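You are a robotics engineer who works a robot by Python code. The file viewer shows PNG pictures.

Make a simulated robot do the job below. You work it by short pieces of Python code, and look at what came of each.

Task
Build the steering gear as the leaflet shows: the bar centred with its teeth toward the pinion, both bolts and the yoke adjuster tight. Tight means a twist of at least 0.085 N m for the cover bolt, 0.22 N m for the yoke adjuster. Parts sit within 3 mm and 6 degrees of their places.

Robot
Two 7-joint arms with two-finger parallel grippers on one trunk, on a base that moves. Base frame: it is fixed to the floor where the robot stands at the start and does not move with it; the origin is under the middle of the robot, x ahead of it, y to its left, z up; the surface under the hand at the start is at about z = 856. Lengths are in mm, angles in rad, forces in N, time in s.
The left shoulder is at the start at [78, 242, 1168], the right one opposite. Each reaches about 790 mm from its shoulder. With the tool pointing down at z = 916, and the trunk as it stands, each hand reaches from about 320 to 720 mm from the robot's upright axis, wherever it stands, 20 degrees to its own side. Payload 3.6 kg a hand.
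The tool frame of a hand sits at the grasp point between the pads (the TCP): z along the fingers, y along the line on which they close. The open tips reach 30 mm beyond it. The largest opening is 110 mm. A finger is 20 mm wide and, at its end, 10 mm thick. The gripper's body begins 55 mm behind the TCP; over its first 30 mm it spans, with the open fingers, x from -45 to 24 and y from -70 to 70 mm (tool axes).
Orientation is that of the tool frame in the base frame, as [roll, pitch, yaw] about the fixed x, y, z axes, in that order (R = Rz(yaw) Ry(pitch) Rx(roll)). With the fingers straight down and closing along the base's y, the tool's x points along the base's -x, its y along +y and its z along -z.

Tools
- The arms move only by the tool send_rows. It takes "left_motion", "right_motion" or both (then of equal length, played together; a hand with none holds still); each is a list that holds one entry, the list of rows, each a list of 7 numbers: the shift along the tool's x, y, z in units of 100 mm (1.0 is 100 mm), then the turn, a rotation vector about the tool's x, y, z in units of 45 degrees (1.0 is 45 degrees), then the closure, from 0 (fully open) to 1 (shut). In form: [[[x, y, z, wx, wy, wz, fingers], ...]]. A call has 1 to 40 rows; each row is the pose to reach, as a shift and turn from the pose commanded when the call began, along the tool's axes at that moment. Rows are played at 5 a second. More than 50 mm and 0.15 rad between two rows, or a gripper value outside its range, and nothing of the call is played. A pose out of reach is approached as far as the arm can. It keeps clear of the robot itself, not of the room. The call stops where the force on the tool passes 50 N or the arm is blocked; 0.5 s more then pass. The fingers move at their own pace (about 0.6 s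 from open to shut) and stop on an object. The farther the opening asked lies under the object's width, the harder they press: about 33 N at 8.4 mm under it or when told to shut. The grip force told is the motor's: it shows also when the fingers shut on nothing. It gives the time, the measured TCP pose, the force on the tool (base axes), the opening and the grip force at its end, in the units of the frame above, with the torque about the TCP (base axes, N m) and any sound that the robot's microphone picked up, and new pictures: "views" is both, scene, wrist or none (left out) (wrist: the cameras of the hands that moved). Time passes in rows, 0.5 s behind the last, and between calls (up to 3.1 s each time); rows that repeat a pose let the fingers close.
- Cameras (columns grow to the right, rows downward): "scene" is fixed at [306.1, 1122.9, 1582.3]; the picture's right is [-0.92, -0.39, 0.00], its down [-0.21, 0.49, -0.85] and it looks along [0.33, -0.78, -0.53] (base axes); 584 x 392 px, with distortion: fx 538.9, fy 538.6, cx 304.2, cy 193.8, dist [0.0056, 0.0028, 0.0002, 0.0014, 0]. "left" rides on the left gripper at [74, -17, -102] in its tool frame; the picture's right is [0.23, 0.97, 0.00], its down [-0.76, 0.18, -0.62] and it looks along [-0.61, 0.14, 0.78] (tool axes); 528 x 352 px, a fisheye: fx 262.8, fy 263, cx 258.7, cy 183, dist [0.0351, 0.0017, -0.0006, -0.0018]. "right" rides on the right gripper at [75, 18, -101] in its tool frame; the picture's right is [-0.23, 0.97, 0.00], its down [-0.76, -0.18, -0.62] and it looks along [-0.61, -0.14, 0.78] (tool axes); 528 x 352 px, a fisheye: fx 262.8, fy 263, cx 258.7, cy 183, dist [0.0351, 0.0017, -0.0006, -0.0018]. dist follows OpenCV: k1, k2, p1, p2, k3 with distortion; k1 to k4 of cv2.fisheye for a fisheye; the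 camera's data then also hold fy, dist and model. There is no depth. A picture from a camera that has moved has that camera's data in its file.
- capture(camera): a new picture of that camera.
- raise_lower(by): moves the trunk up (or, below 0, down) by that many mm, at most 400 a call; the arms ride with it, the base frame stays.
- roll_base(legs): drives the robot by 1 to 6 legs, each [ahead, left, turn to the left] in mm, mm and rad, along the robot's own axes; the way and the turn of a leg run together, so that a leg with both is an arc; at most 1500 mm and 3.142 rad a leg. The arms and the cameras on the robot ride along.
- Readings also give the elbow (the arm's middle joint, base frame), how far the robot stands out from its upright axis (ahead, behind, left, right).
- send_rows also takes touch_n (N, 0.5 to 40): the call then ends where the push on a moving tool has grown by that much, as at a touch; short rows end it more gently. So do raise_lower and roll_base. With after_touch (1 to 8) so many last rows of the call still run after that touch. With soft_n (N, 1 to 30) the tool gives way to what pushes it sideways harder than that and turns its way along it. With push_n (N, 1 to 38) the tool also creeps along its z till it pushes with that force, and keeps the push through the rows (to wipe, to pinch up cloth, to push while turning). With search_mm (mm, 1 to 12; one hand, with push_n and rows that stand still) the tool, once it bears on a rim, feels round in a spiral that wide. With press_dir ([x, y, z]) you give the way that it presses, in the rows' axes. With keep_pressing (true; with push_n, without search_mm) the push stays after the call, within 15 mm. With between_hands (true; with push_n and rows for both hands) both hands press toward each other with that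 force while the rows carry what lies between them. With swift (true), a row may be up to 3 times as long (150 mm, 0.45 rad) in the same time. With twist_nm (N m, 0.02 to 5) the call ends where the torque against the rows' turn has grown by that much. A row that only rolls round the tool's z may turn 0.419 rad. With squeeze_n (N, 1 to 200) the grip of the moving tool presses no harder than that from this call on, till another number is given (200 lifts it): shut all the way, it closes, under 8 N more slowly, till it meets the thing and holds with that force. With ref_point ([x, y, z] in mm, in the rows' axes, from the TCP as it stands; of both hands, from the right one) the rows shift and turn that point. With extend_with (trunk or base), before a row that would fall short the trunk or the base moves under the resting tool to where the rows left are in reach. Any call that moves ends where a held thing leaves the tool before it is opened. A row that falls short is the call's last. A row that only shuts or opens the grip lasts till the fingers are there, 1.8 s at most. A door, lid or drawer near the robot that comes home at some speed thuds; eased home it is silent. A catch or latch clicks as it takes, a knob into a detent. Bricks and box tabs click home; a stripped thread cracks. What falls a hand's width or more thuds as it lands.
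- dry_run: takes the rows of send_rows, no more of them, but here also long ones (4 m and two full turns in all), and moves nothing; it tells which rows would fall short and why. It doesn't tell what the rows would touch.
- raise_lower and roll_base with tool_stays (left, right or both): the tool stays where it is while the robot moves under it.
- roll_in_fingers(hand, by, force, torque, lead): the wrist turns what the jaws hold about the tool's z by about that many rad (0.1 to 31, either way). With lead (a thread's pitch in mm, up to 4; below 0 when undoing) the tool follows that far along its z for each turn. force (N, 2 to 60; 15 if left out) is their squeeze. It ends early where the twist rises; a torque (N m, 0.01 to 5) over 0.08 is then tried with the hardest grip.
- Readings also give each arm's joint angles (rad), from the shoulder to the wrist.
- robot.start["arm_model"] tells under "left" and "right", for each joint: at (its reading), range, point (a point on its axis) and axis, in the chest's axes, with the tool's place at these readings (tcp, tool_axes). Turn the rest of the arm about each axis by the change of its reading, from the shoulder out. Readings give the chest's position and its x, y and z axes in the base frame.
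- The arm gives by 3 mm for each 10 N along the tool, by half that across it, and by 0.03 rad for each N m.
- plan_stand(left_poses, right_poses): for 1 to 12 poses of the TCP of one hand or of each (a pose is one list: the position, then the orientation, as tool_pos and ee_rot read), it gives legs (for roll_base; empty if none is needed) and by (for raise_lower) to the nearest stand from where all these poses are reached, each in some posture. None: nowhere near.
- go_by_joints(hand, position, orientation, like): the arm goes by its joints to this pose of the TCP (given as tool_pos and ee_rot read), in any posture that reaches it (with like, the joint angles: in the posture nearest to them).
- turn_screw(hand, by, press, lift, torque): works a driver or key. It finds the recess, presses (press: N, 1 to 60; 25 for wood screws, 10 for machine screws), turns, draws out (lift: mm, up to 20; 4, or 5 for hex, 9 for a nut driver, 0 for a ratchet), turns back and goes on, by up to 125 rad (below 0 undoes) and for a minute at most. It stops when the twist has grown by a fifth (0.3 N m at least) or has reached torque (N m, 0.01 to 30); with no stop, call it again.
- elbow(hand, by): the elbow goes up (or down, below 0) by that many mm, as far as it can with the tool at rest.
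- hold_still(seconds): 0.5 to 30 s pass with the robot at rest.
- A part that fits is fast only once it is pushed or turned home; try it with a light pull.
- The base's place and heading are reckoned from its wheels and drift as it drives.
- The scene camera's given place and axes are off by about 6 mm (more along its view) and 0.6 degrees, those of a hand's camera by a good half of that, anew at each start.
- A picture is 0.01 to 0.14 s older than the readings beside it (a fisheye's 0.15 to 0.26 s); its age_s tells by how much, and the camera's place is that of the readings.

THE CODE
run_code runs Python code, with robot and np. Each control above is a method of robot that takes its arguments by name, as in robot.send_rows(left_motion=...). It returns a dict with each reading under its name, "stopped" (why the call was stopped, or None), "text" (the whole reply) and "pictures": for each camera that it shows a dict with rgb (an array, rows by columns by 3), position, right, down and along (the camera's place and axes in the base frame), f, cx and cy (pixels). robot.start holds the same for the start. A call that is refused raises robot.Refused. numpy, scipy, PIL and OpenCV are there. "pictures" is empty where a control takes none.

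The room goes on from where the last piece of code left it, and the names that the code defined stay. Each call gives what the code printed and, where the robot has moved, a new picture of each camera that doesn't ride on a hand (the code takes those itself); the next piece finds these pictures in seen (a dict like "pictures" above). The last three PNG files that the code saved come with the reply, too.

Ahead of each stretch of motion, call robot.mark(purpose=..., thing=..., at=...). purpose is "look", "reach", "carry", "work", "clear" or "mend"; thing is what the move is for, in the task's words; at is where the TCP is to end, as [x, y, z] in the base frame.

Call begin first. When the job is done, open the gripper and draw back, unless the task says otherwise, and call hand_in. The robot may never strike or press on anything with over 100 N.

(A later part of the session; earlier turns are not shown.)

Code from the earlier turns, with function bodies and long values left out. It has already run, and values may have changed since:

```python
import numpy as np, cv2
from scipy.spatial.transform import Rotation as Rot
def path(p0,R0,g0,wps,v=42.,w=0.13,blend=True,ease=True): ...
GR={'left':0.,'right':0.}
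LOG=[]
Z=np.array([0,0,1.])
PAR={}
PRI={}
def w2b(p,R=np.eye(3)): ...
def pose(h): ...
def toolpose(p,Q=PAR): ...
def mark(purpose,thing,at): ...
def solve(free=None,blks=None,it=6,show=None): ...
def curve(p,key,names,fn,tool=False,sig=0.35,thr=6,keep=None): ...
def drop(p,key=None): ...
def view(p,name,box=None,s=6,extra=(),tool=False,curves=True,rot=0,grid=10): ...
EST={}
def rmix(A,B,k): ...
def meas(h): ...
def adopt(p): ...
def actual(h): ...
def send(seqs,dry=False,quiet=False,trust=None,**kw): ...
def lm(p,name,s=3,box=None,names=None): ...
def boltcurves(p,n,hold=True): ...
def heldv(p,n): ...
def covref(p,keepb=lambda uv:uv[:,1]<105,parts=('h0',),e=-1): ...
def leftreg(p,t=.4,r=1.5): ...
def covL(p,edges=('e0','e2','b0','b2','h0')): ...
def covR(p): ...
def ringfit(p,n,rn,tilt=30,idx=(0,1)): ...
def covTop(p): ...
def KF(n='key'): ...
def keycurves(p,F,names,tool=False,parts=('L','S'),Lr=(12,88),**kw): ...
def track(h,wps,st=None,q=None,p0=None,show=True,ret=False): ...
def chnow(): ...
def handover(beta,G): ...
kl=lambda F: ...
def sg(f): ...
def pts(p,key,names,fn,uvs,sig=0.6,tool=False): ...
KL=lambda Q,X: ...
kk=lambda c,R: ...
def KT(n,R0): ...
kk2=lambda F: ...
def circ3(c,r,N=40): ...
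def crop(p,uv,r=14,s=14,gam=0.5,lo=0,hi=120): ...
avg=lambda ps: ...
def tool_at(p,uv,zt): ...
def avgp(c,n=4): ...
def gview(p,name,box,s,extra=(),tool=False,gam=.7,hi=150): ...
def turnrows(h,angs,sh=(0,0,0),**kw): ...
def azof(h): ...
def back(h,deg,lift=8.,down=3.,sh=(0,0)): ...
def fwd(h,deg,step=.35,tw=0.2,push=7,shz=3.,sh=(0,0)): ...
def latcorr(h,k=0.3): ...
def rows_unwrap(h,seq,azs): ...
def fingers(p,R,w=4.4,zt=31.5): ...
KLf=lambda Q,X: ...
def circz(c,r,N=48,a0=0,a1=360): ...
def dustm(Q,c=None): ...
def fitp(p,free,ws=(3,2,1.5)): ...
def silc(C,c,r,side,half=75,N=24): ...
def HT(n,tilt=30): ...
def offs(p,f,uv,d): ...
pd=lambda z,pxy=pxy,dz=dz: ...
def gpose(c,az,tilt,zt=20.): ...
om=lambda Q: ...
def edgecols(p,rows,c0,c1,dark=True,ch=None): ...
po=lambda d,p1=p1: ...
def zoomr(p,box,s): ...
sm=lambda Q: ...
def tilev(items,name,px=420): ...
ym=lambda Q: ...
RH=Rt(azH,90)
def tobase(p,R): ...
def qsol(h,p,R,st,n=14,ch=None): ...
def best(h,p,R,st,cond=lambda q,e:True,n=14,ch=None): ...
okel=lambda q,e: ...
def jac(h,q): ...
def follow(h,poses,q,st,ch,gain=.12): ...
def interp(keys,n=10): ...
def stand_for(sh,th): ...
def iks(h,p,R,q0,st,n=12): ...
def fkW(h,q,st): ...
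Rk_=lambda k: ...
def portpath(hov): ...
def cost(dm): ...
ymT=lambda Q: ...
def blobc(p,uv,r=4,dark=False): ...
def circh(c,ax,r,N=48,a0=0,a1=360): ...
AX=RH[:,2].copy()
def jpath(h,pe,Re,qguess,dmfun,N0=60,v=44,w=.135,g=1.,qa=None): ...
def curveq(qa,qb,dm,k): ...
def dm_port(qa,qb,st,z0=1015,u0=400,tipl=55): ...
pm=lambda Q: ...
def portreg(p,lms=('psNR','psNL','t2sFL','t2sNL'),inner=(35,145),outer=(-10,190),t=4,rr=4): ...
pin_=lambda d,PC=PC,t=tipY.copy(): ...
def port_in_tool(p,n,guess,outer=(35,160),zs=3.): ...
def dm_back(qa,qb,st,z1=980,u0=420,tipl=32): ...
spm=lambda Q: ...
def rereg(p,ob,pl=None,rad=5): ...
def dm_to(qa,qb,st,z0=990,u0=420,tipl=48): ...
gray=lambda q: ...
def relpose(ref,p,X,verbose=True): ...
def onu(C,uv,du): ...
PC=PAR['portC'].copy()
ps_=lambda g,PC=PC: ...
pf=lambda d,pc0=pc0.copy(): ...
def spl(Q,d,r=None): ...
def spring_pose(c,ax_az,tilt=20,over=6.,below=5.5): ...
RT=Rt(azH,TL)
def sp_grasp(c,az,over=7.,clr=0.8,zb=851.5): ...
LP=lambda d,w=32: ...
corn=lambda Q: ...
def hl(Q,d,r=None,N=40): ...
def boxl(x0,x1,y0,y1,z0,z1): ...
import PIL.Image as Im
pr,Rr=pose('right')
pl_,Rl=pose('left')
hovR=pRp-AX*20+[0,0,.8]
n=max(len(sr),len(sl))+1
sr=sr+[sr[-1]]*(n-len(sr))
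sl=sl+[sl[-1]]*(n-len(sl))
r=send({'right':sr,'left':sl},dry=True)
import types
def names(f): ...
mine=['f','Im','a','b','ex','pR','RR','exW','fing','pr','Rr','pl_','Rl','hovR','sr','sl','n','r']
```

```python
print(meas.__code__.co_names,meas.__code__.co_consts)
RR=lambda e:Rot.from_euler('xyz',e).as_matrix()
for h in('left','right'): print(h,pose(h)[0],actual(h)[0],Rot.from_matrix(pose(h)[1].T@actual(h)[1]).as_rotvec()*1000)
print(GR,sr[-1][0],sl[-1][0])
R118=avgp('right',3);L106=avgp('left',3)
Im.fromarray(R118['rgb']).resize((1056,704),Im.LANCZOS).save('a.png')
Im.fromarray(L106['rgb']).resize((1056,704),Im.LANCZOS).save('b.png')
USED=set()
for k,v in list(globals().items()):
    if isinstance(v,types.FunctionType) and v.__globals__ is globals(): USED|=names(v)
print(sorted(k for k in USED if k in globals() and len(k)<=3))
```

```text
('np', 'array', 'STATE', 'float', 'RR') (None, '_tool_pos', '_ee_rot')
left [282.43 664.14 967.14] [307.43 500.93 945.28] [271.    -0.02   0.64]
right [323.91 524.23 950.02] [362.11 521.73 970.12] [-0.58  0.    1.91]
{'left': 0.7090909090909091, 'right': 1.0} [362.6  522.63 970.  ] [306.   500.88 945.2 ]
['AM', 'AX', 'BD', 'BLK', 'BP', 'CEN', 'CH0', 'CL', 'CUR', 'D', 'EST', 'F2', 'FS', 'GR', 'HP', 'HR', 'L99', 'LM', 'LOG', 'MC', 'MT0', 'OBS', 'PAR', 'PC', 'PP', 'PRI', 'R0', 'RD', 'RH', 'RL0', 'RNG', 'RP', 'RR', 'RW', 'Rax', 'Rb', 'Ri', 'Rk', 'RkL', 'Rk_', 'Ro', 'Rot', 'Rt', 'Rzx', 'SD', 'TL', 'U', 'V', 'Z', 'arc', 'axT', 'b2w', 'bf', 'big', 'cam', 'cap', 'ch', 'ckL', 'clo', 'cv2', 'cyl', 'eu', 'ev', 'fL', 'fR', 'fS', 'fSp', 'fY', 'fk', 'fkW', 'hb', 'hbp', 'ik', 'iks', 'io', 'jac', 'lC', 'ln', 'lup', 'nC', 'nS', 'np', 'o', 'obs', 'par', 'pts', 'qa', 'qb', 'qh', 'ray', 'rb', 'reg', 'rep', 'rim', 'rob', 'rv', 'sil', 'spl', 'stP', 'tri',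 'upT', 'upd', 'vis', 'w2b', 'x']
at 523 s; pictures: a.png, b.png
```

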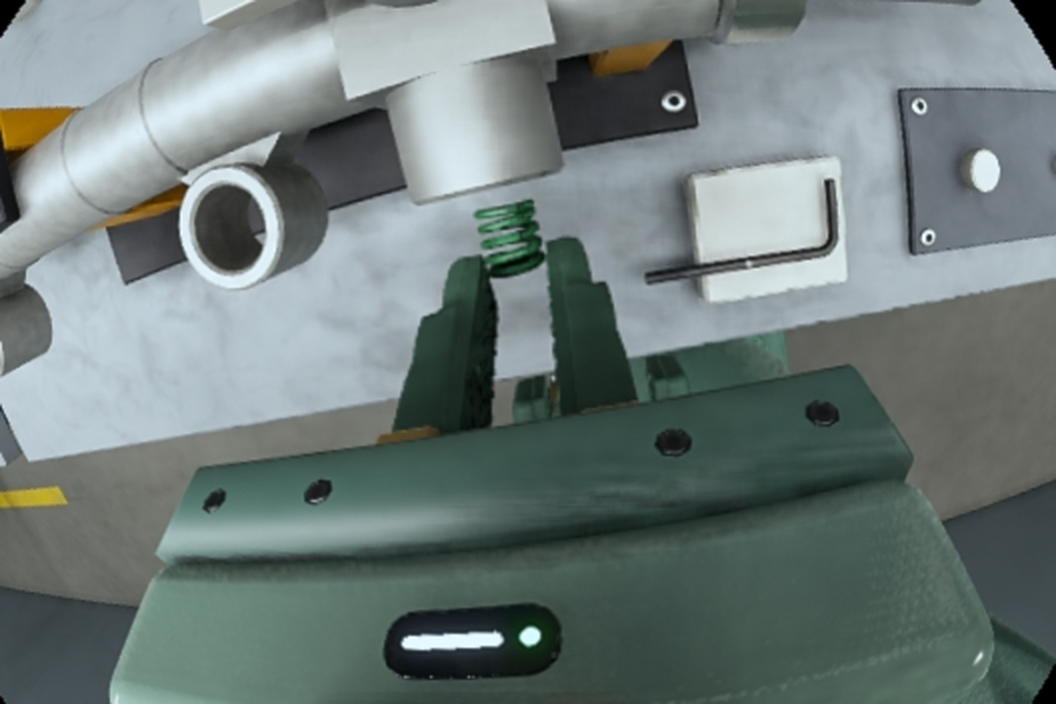

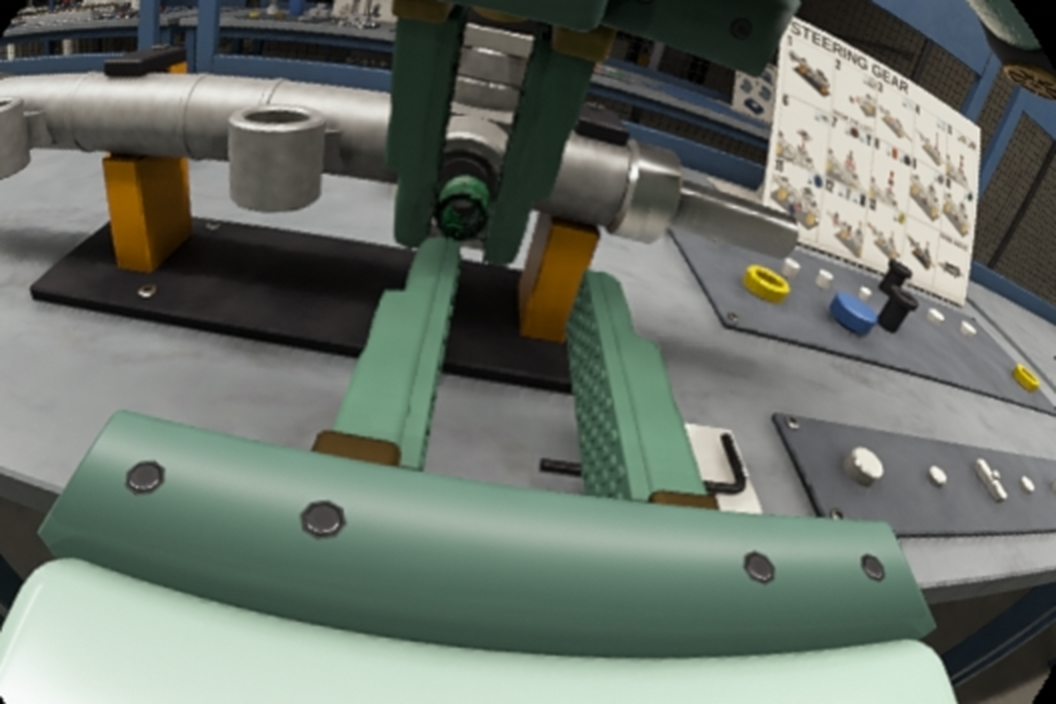

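```python
EST['right']=w2b(*sr[-1][:2]);EST['left']=w2b(*sl[-1][:2])
print(pose('right')[0],pose('left')[0])
def held_W(pic,Q=None):
    Q=Q or PAR;p_,R_=toolpose(pic,Q)
    return [p_+hl(Q,d,8.6)@R_.T for d in (-8.2,10.8)]
def fing_W(pic,w,Q=None,z0=10):
    Q=Q or PAR;p_,R_=toolpose(pic,Q)
    return [p_+np.array([[-10,s*y,z0],[-10,s*y,30.3],[10,s*y,30.3],[10,s*y,z0]])@R_.T for s in(1,-1) for y in (w/2,w/2+10)]
pocket=[circh(PC+AX*7.5-[0,0,.4],AX,9.2),circh(PC+AX*7.5-[0,0,.4],AX,14.75)]
portW=[circh(PC,AX,r_) for r_ in (20.2,16.7)]+[circh(PC+AX*d,AX,21.7) for d in (1.4,30)]
view(R118,'a.png',(180,20,320,230),5,extra=portW+held_W(R118)+fing_W(L106,31.5),curves=False)
gview(L106,'b.png',(190,45,280,145),10,extra=portW[:2]+pocket[:1]+held_W(R118)+fing_W(R118,17.3),gam=.6,hi=200)
gview(L106,'c.png',(205,60,260,130),14,gam=.5,hi=200)
```

```text
[362.6  522.63 970.  ] [306.   500.88 945.2 ]
at 523 s; pictures: a.png, b.png, c.png
```

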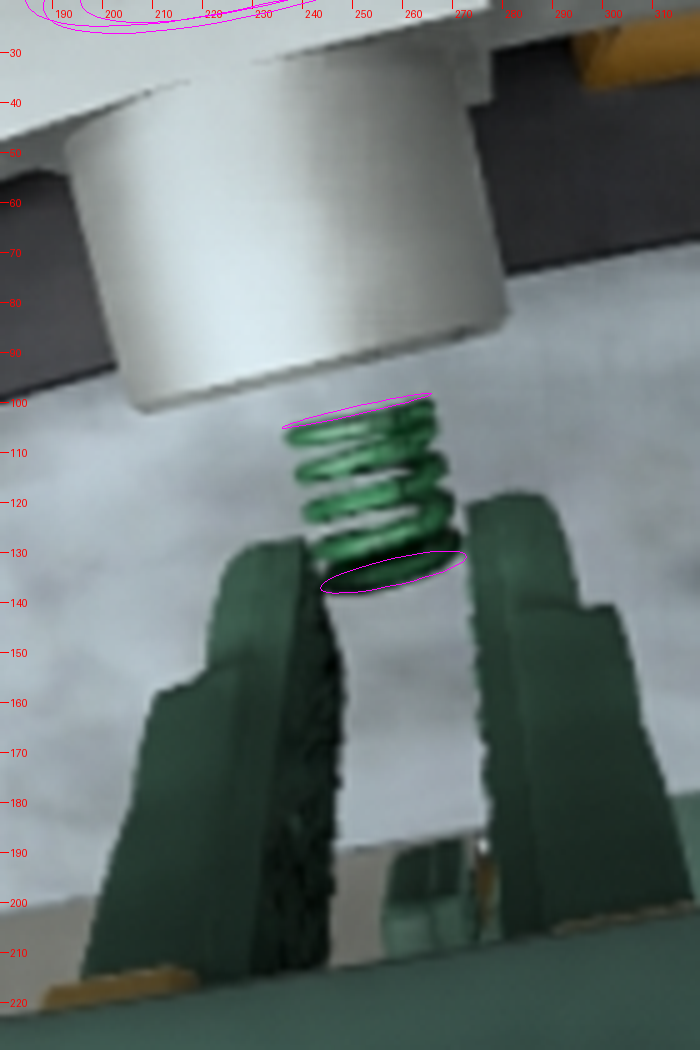

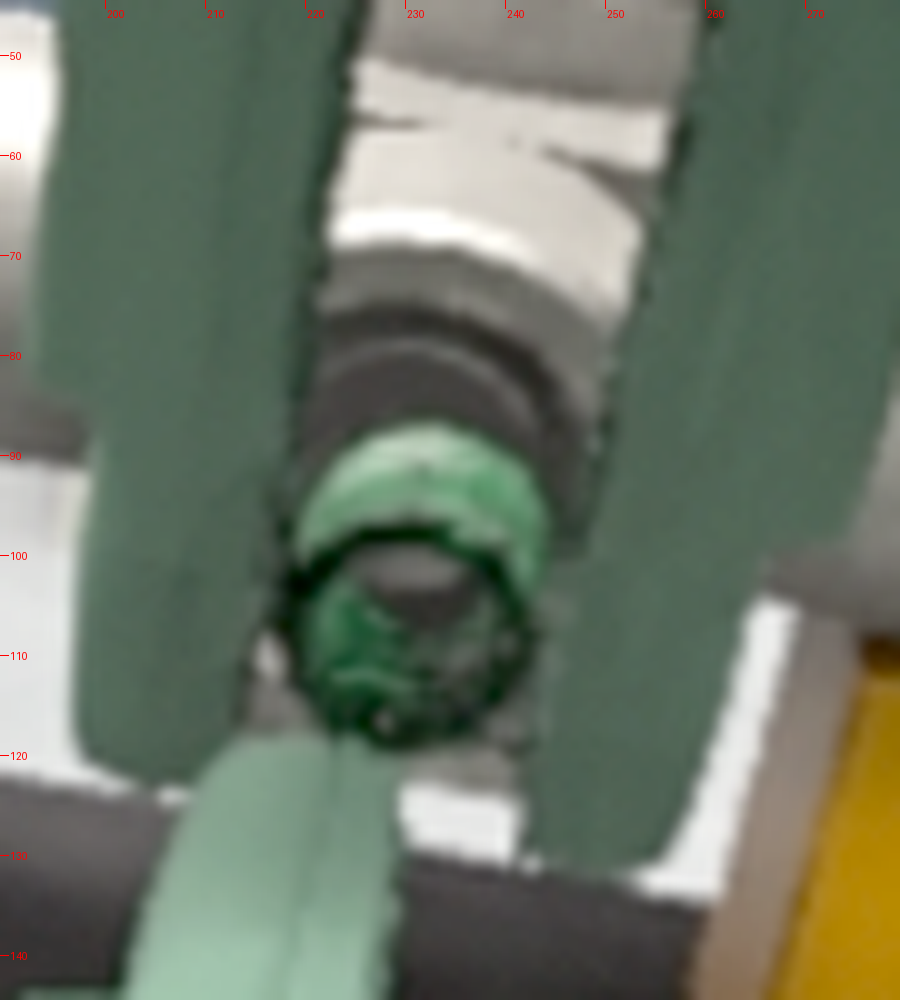

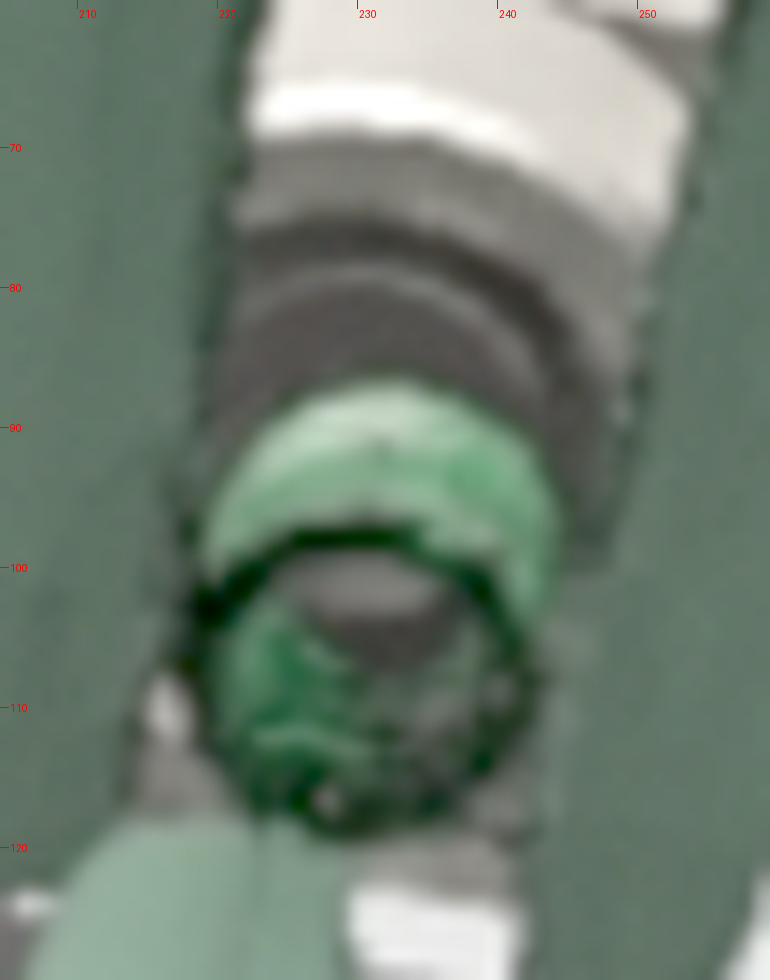

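```python
R118=avgp('right',4);L106=avgp('left',4)
view(R118,'a.png',(180,20,320,230),5,extra=portW+held_W(R118)+fing_W(L106,31.5),curves=False)
gview(L106,'b.png',(190,45,280,145),10,extra=portW[:2]+pocket[:1]+held_W(R118)+fing_W(R118,17.3),gam=.6,hi=200)
lm(L106,'c.png',2)
```

```text
at 523 s; pictures: a.png, b.png, c.png
```

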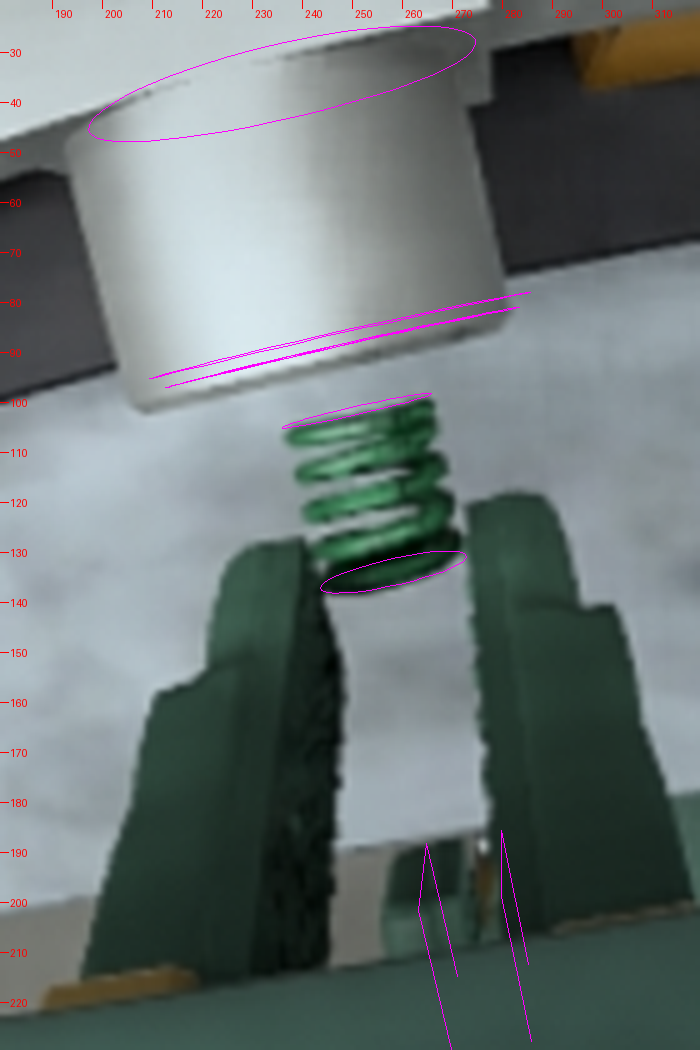

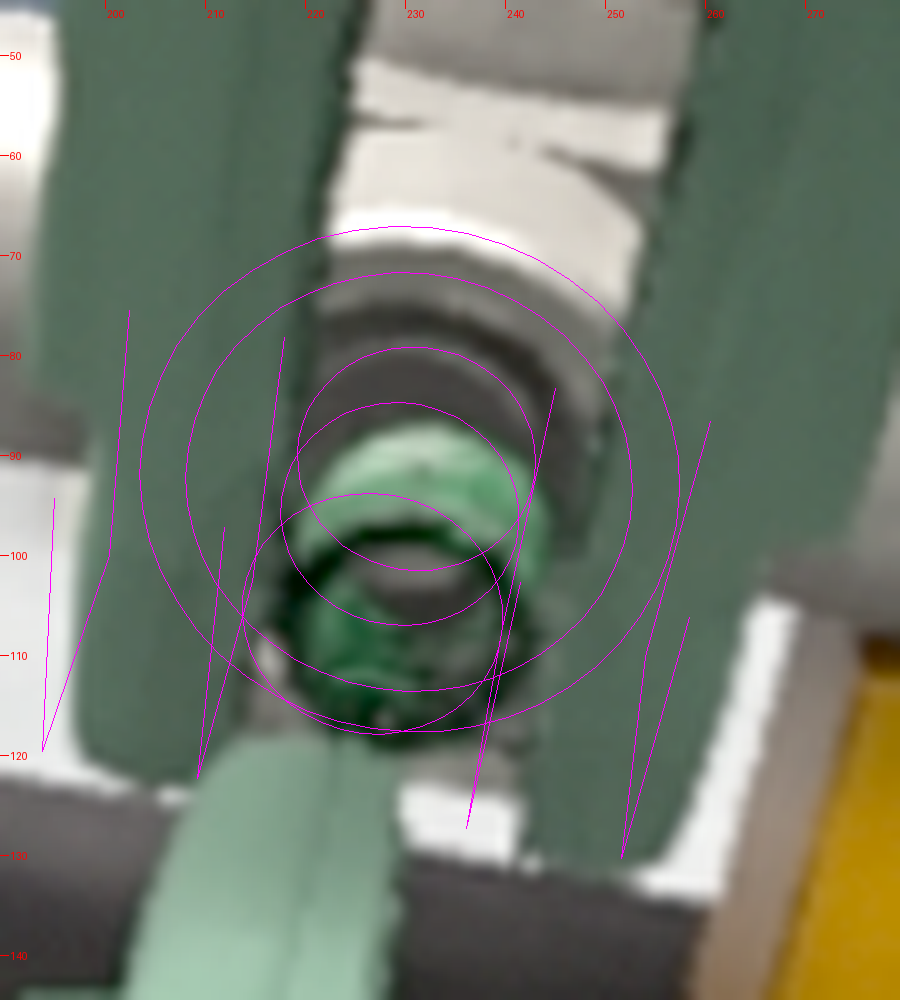

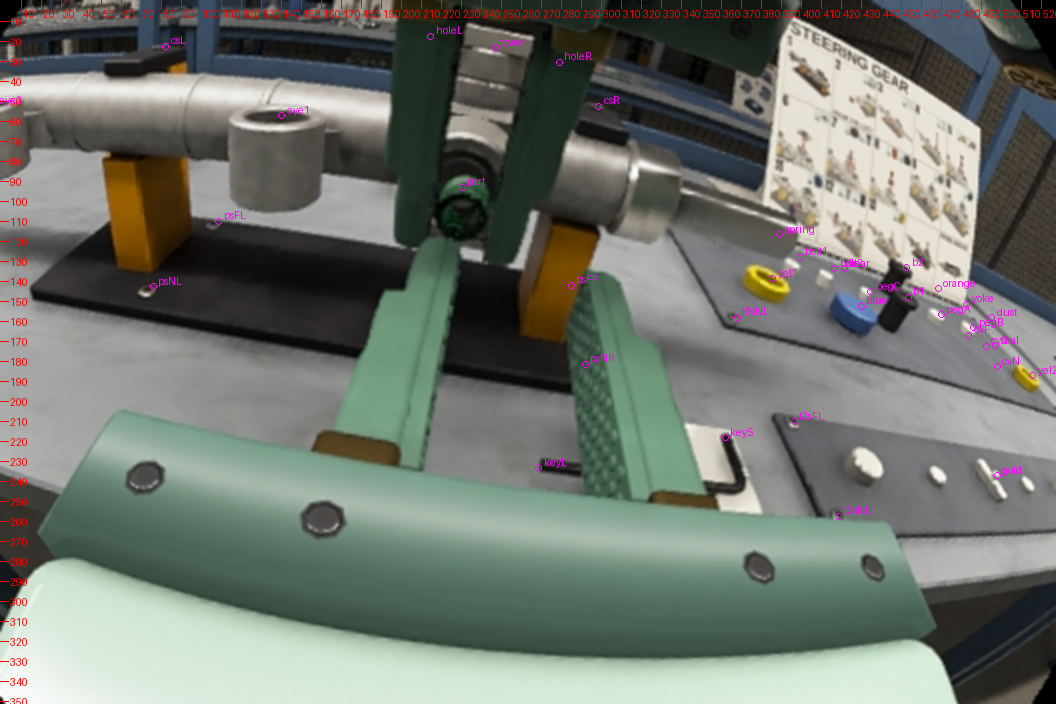

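```python
eR,eL='e%d'%R118['id'],'e%d'%L106['id']
for e_ in (eR,eL): PRI[e_][1][:]=[4,4,4,12,12,12]
obR={'psNR':(336.5,50.5),'t2sFL':(459.5,53),'t2sNL':(464,118.5)}
uvR=[blobc(R118,u_,5) for u_ in obR.values()]
obL={'psNL':(73,145.5),'psFL':(106.5,112.5),'t1sNL':(366,159.5),'t2sFL':(396.5,211)}
uvL=[blobc(L106,u_,5) for u_ in obL.values()]
print(np.round(uvR,1).tolist(),np.round(uvL,1).tolist())
T_=[crop(R118,u_,8,14,1,0,255) for u_ in uvR]+[crop(L106,u_,8,14,.7,0,200) for u_ in uvL]
for t_,u_ in zip(T_,uvR+uvL):
    c_=((np.array(u_)-np.round(u_)+8.5)*14).astype(int);cv2.drawMarker(t_,tuple(int(i) for i in c_),(255,0,255),cv2.MARKER_CROSS,10,1)
Im.fromarray(np.hstack(T_)).save('a.png')
print({k:PAR[k] for k in ['eye1','eye2','portD']},[k for k in PAR if 'eye' in k])
view(R118,'b.png',(70,60,190,160),8,extra=[circz(PAR['eye1'],r_) for r_ in(13,18)],curves=False)
view(L106,'c.png',(100,40,180,115),11,extra=[circz(PAR['eye1'],r_) for r_ in(13,18)],curves=False)
```

```text
[[336.1, 51.3], [459.0, 53.3], [463.8, 118.1]] [[72.2, 146.4], [106.4, 107.9], [366.9, 158.5], [397.3, 211.0]]
{'eye1': array([408.91, 597.88, 960.03]), 'eye2': array([406.78, 761.91, 960.1 ]), 'portD': array([20.2 , 16.68, 21.7 ,  1.3 ])} ['eye1', 'eye2', 'reye1', 'reye2']
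at 523 s; pictures: a.png, b.png, c.png
```

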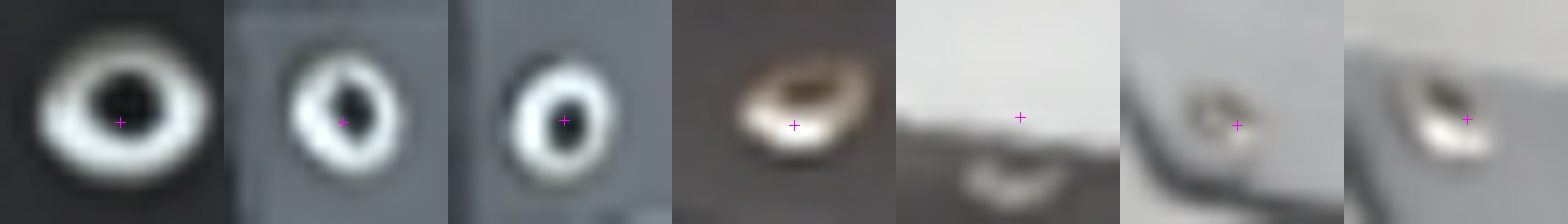

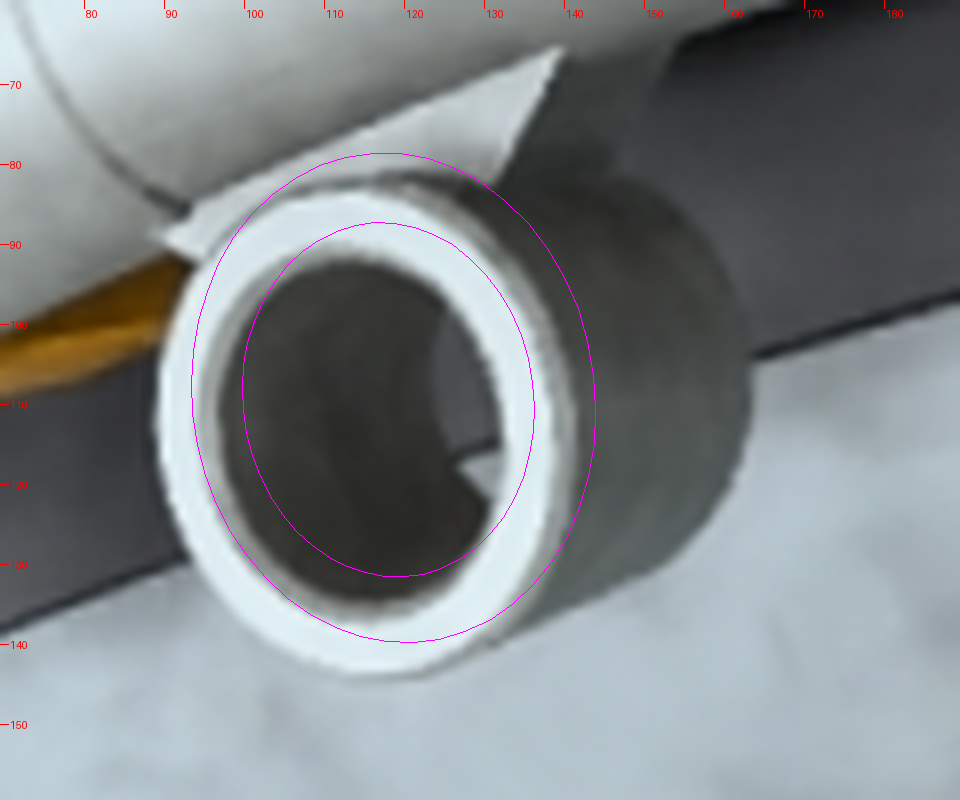

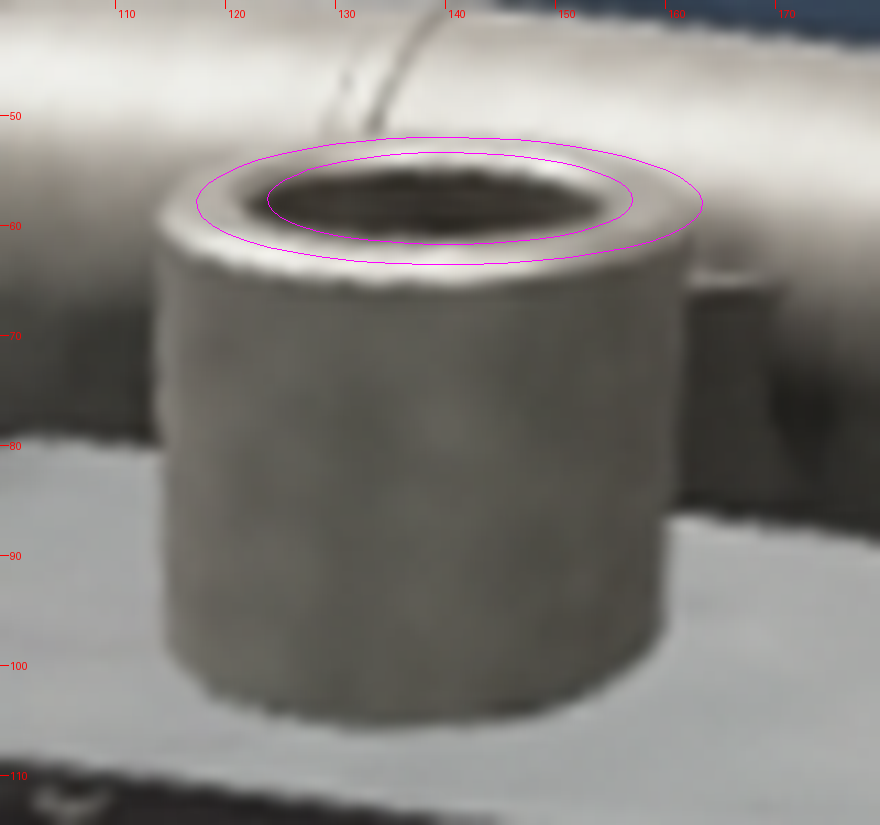

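```python
pts(R118,'reg',[],lambda Q:[Q[n_] for n_ in ['psNR','t2sFL','t2sNL']],[(336.4,50.4),(459.4,53),(463.8,118.2)],.7)
pts(L106,'reg',[],lambda Q:[Q[n_] for n_ in ['psNL','psFL','t1sNL','t2sFL']],[(72.9,144.6),(106,112.2),(365.8,157.8),(396.3,210.3)],.9)
pts(R118,'eye',['eye1'],lambda Q:[Q['eye1']],[(114.2,113.3)],.7)
pts(L106,'eye',['eye1'],lambda Q:[Q['eye1']],[(138.0,58.6)],.7)
pts(R118,'prt',['portC'],lambda Q:[Q['portC']],[(243.6,93.8)],.7)
solve([eR,eL]);print(PAR[eR],PAR[eL])
def silh(C,c0,ax,r,d0,d1,s,N=12):
    o=C['position'];n_=np.cross(ax,o-c0);n_/=np.linalg.norm(n_);m_=np.cross(n_,ax);dist=(o-c0)@m_
    sn=r/dist;off=r*(s*n_*np.sqrt(1-sn*sn)+m_*sn)
    return c0+off+np.outer(np.linspace(d0,d1,N),ax)
for s_ in (1,-1): curve(R118,'ps%d'%s_,['portC'],lambda Q,C,s_=s_:silh(C,Q['portC'],AX,21.7,3,13 if s_>0 else 26,s_))
curve(R118,'pf',['portC'],lambda Q,C:circh(Q['portC'],AX,20.2,24,30,150))
for r_ in(20.2,16.7): curve(L106,'pf%d'%r_,['portC'],lambda Q,C,r_=r_:circh(Q['portC'],AX,r_,16,72 if r_>20 else 70,135 if r_>20 else 150))
view(R118,'a.png',(180,20,320,230),5,extra=portW+held_W(R118)+fing_W(L106,31.5))
gview(L106,'b.png',(190,45,280,145),10,extra=[circh(PC,AX,20.2,16,72,135),circh(PC,AX,16.7,16,70,150)]+pocket[:1]+held_W(R118)+fing_W(R118,17.3),gam=.6,hi=200)
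```

```text
[ 1.75 -3.01  0.01  5.85  5.76 -3.87] [  1.41   0.04  -0.2    0.46  -5.3  -11.65]
at 523 s; pictures: a.png, b.png
```

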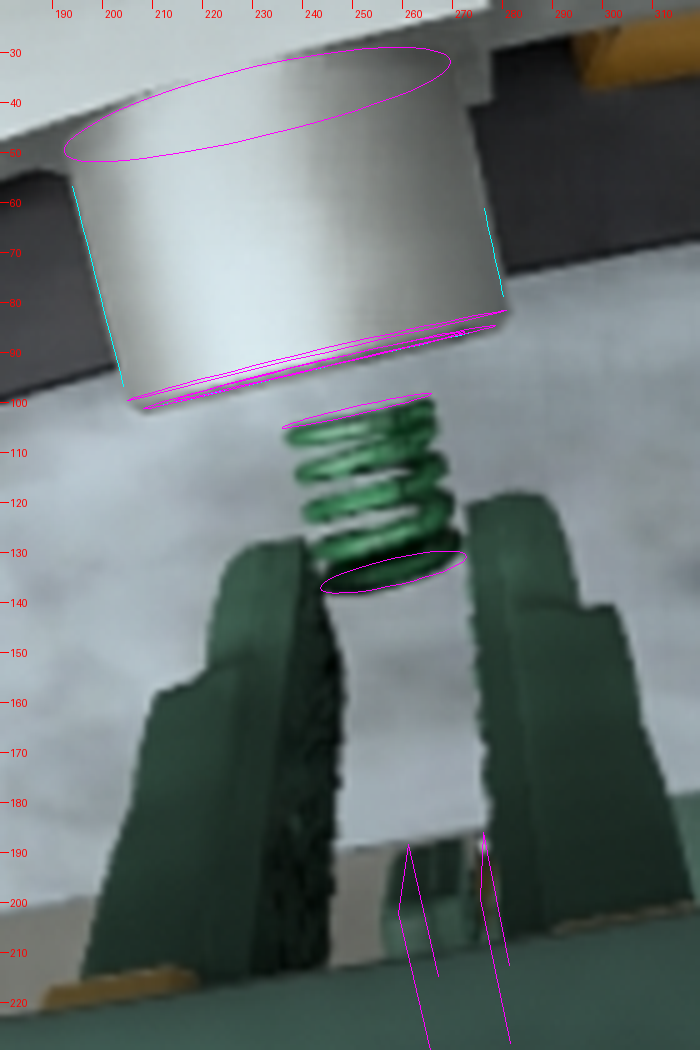

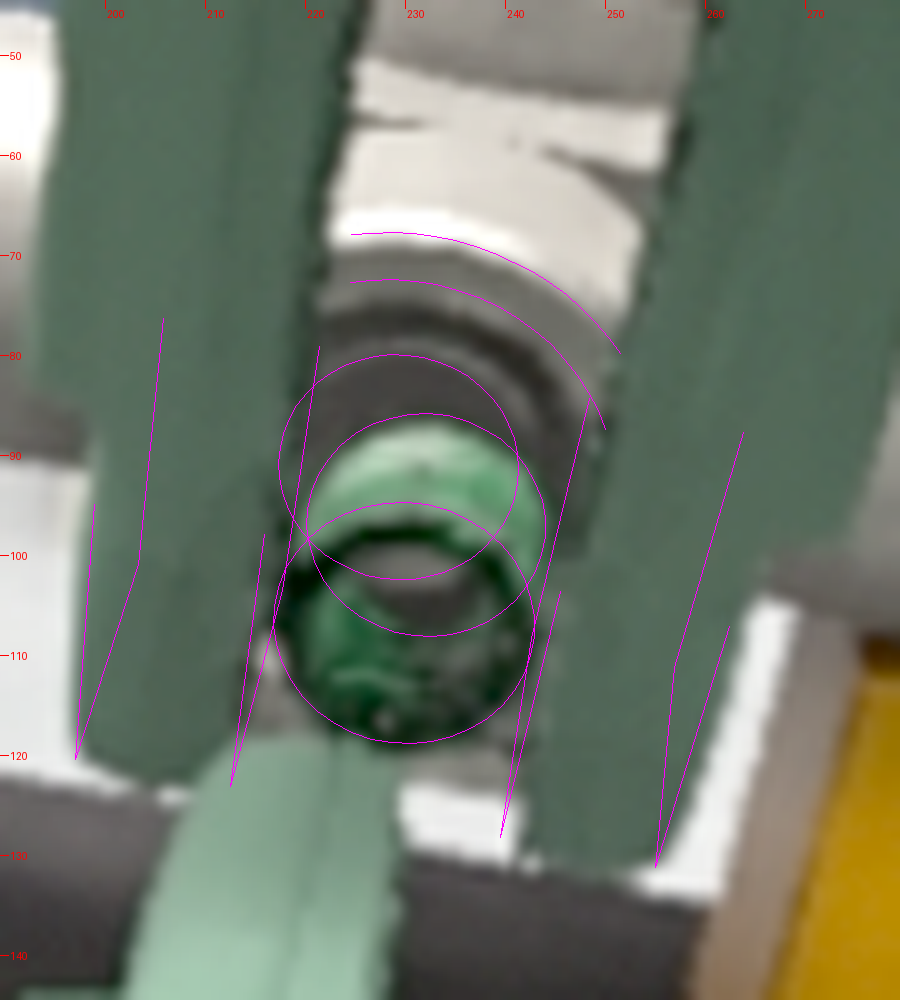

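```python
drop(L106,'pf16')
fitp(R118,[eR],ws=(2,1.5));fitp(L106,[eL],ws=(2,1.5))
p_,R_=toolpose(R118,PAR);cS=p_+R_@hl(PAR,10.8);axS=R_@(hl(PAR,1)-hl(PAR,0))
EY=np.cross(Z,AX)
print('front',(cS-PC)@AX,(cS-PC)@EY,(cS-PC)[2],'axis',axS-AX)
p2,R2=toolpose(L106,PAR);tip=p2+R2@[0,-20.75,30.3];print('pusher',(tip-PC)@AX,(tip-PC)@EY,(tip-PC)[2],R2[:,2]-AX)
view(L106,'a.png',(170,100,350,260),5,extra=[np.array([[-10,s*y,10],[-10,s*y,30.3],[10,s*y,30.3],[10,s*y,10]]) for s in(1,-1) for y in (15.75,25.75)],tool=True,curves=False)
view(R118,'b.png',(235,170,350,225),9,extra=fing_W(L106,31.5),curves=False)
```

```text
{'e415': array([ 1.01, -2.36, -1.79,  0.01, -4.59, -7.25])}
{'e419': array([  1.87,   0.66,   0.31,  -1.11,  -1.91, -13.41])}
front -6.483857967915833 -2.593636919428935 -1.0427145822754937 axis [ 0.   -0.01  0.  ]
pusher -62.849344386707706 -0.018062011413768432 0.34044486364552995 [ 0.   -0.01  0.  ]
at 523 s; pictures: a.png, b.png
```

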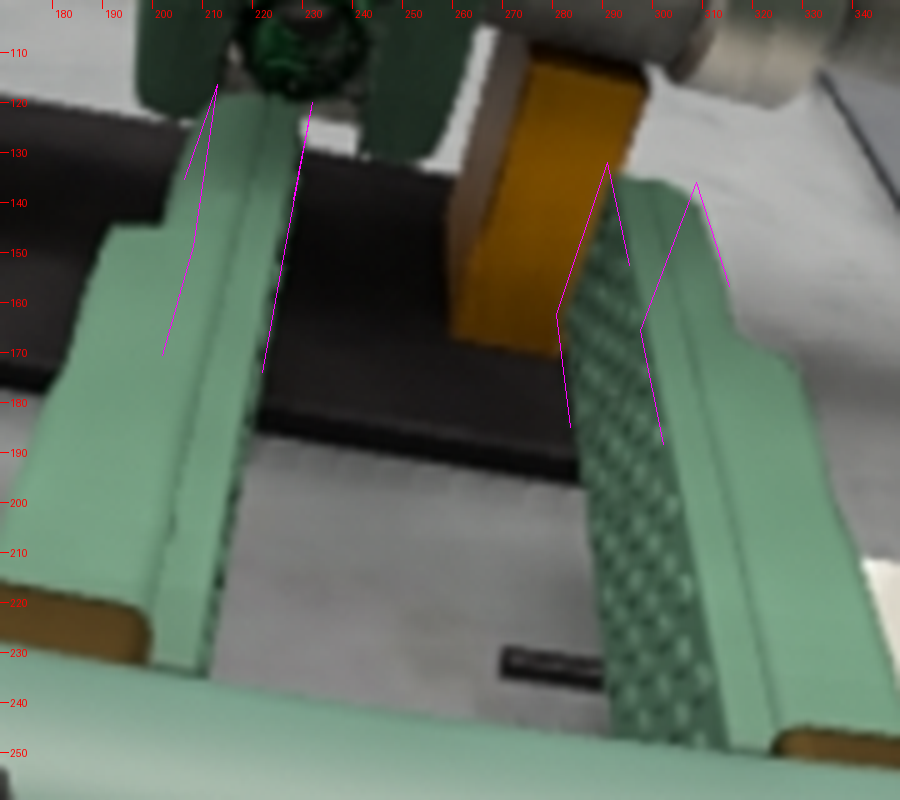

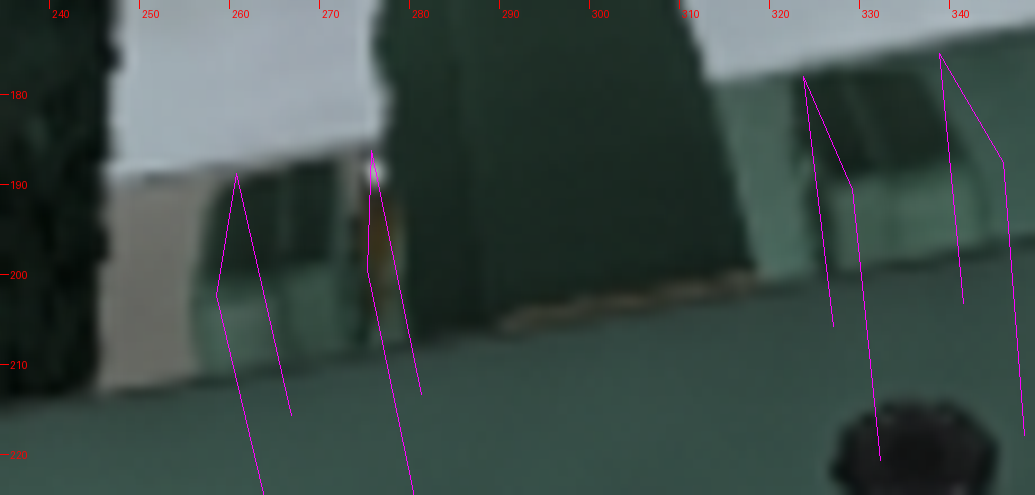

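```python
def spring_in_left(pl,pr_,key='spr'):
    e_='e%d'%pr_['id']
    def arcW(Q,d,a0,a1,r=8.6):
        p_,R_=toolpose(pr_,Q);return circh(p_+R_@hl(Q,d),AX,r,16,a0,a1)
    curve(pl,key+'F',[e_,'hL'],lambda Q,C:arcW(Q,10.0,30,150))
    curve(pl,key+'B',[e_,'hL'],lambda Q,C:arcW(Q,-7.4,265,320))
spring_in_left(L106,R118)
fitp(L106,[eL,eR],ws=(3,2,1.5))
p_,R_=toolpose(R118,PAR);cS=p_+R_@hl(PAR,10.8)
print('front',(cS-PC)@AX,(cS-PC)@EY,(cS-PC)[2])
q_=dict(L106);q_['rgb']=(np.clip(L106['rgb']/200,0,1)**.6*255).astype(np.uint8)
view(q_,'b.png',(200,55,265,135),12,extra=pocket[:1])
```

```text
{'e419': array([  1.76,   0.74,   0.24,  -1.11,  -2.59, -13.72]), 'e415': array([ 1.03, -2.75, -0.76,  3.84, -3.82, -6.91])}
front -6.484602689151018 -2.882870557467752 -0.035235081578321115
at 523 s; pictures: b.png
```

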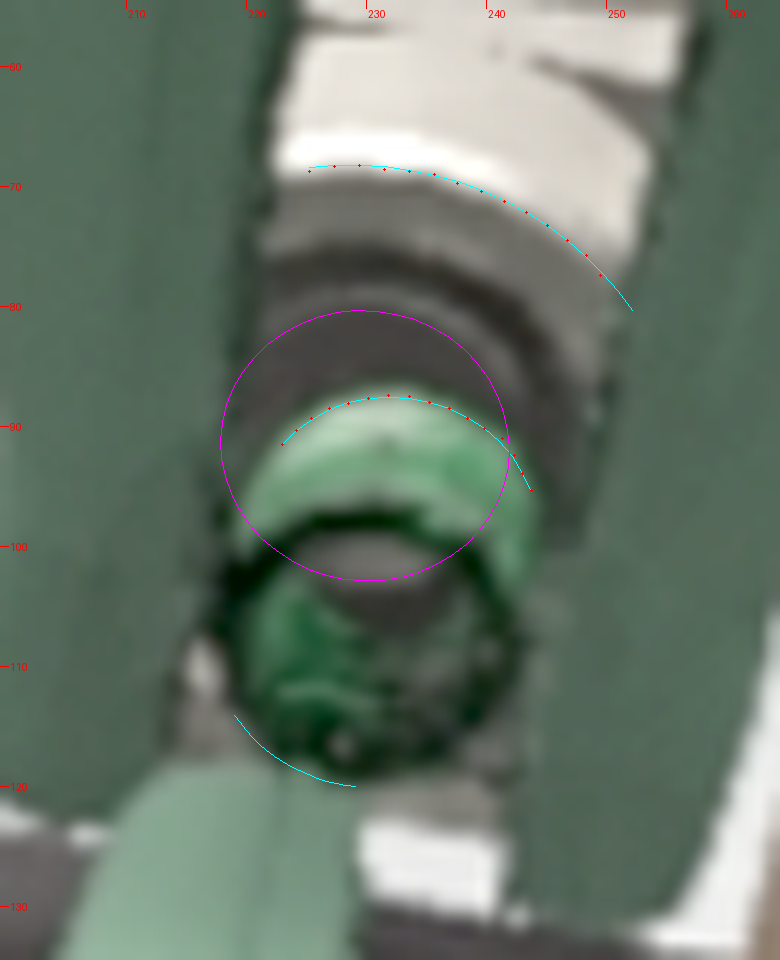

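```python
adopt(R118);adopt(L106)
pr,Rr=pose('right');pl_,Rl=pose('left')
tR=PC+AX*3-[0,0,.3]-RT@hl(PAR,10.8);tL=LP(-30)-EY*1.0
print(pr,tR,pl_,tL)
fr=[.3,.65,1,1]
sr=[(pr+(tR-pr)*f_+EY*((tR-pr)@EY)*(min(1,f_*1.6)-f_),rmix(Rr,RT,f_),1.0) for f_ in fr]
sl=[(pl_+(tL-pl_)*f_,rmix(Rl,RH,f_),GR['left']) for f_ in fr]
mark('mend','spring',tR)
r=send({'right':sr,'left':sl})
R119=avgp('right',4);L107=avgp('left',4)
view(R119,'a.png',(180,40,320,230),5,extra=portW+held_W(R119)+fing_W(L107,31.5),curves=False)
gview(L107,'b.png',(180,50,290,160),9,extra=portW[:2]+pocket[:1]+held_W(R119)+fing_W(R119,17.3),gam=.6,hi=200)
```

```text
[363.63 519.88 969.24] [373.17 522.77 969.1 ] [307.77 501.62 945.44] [341.01 500.35 945.2 ]
  [right] read [371.3  524.1  970.42] est [372.98 522.9  969.23] miss [-1.84  1.38  1.32] [-0.05  0.15  0.5 ] F [ 0.29 -0.21 -0.6 ]
  [left] read [339.32 500.41 946.28] est [340.84 500.35 945.31] miss [-1.7   0.11  1.08] [ 0.03 -0.21  0.92] F [-0.61 -0.66 -0.4 ]
t 524.3 stopped: None
  right F [ 0.29 -0.21 -0.6 ] T [ 0.03  0.01 -0.01] w 17.3 gf 11.4 q [ 1.61  0.43 -1.47  1.95  2.03 -2.26 -0.29]
  left F [-0.61 -0.66 -0.4 ] T [ 0.02 -0.03  0.04] w 31.5 gf 0.1 q [ 0.7   0.26 -1.41  2.01  1.99  1.17  0.97]
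at 524 s; pictures: scene, a.png, b.png
```

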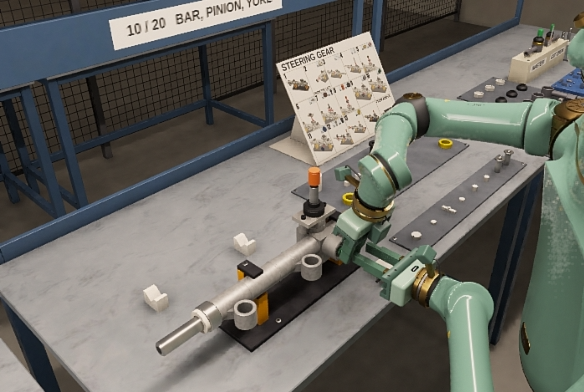

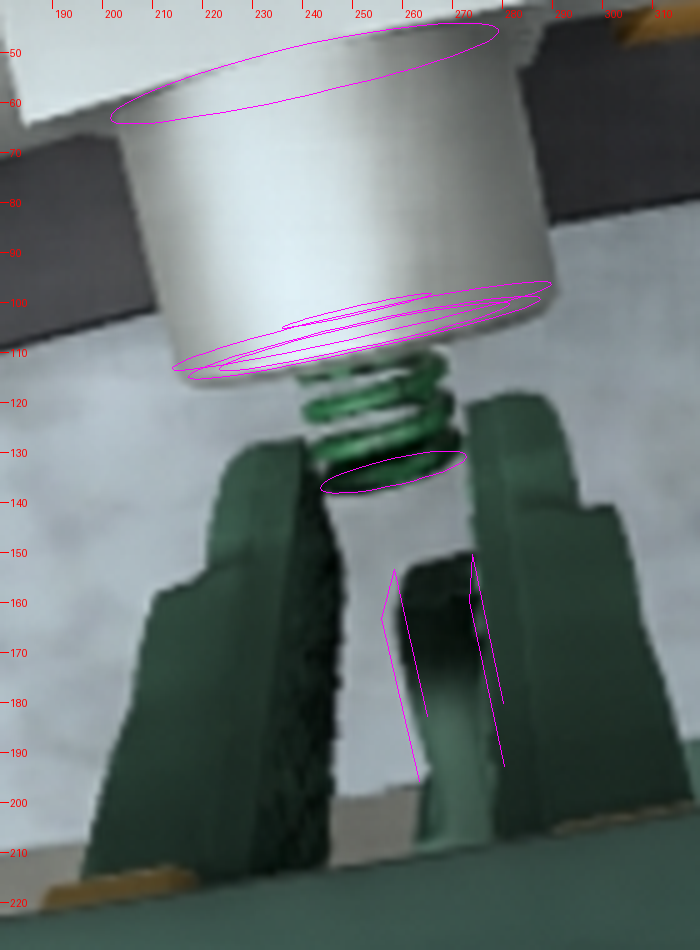

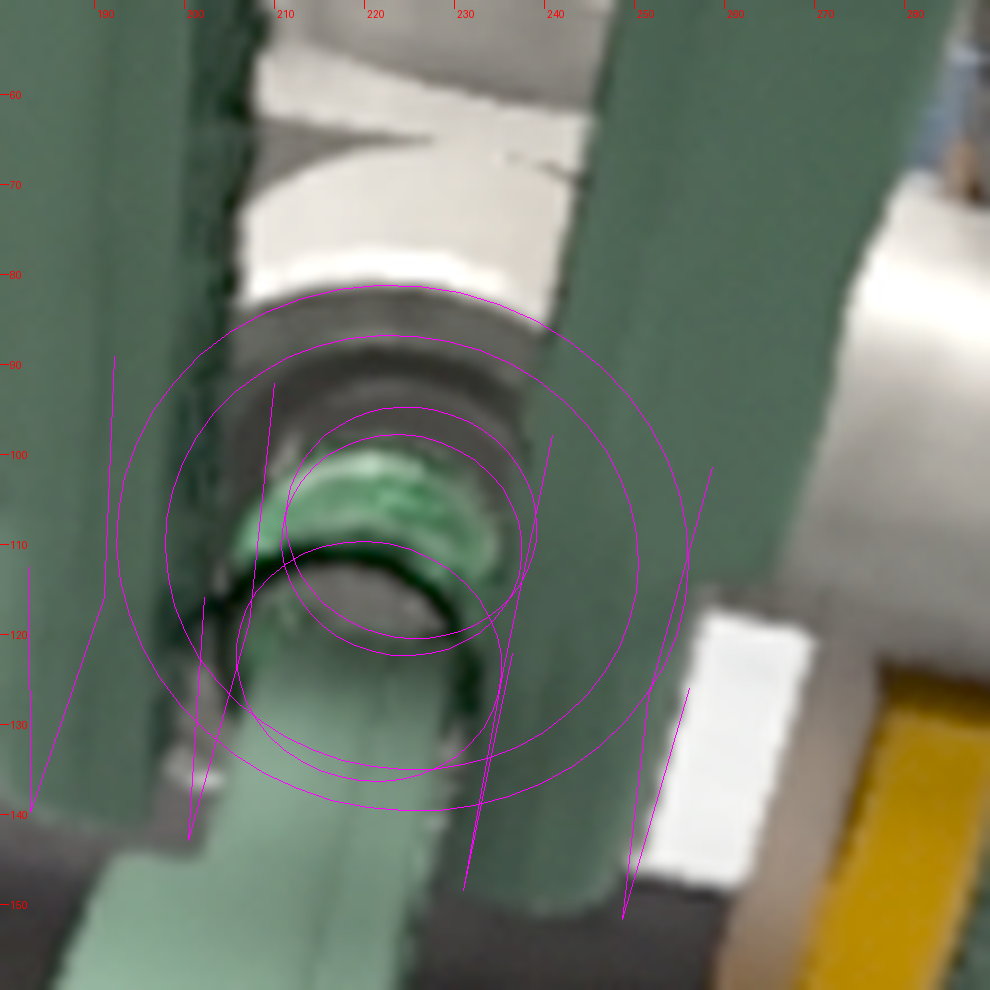

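```python
pr,Rr=pose('right');pl_,Rl=pose('left')
dd=[2.5,4.5,6,7.2,8.2,9.0,9.6]
sr=[(pr+AX*d_,RT,1.0) for d_ in dd]
sl=[(pl_+AX*d_*1.8+EY*2.2*min(1,d_/4.5),RH,GR['left']) for d_ in dd]
mark('mend','spring',sr[-1][0])
r=send({'right':sr,'left':sl},touch_n=3)
R120=avgp('right',4);L108=avgp('left',4)
view(R120,'a.png',(180,40,320,230),5,extra=portW+held_W(R120)+fing_W(L108,31.5),curves=False)
gview(L108,'b.png',(180,50,290,160),9,extra=portW[:2]+pocket[:1]+held_W(R120)+fing_W(R120,17.3),gam=.6,hi=200)
Im.fromarray(L108['rgb']).resize((1056,704),Im.LANCZOS).save('c.png')
```

```text
[right] read [381.77 524.4  969.52] est [382.5  523.17 969.26] miss [-0.78  1.39  0.29] [-0.05  0.15  0.5 ] F [-0.69 -0.15  1.1 ]
  [left] read [356.44 503.98 945.49] est [357.93 502.9  945.33] miss [-1.62  1.25  0.18] [0.25 0.14 0.35] F [-0.49 -0.4   0.5 ]
t 526.2 stopped: None
  right F [-0.69 -0.15  1.1 ] T [ 0.01 -0.01 -0.01] w 17.3 gf 11.9 q [ 1.6   0.44 -1.46  1.93  2.02 -2.26 -0.32]
  left F [-0.49 -0.4   0.5 ] T [0.05 0.01 0.02] w 31.5 gf 0.1 q [ 0.73  0.24 -1.4   1.96  2.03  1.14  0.99]
at 526 s; pictures: scene, a.png, b.png, c.png
```

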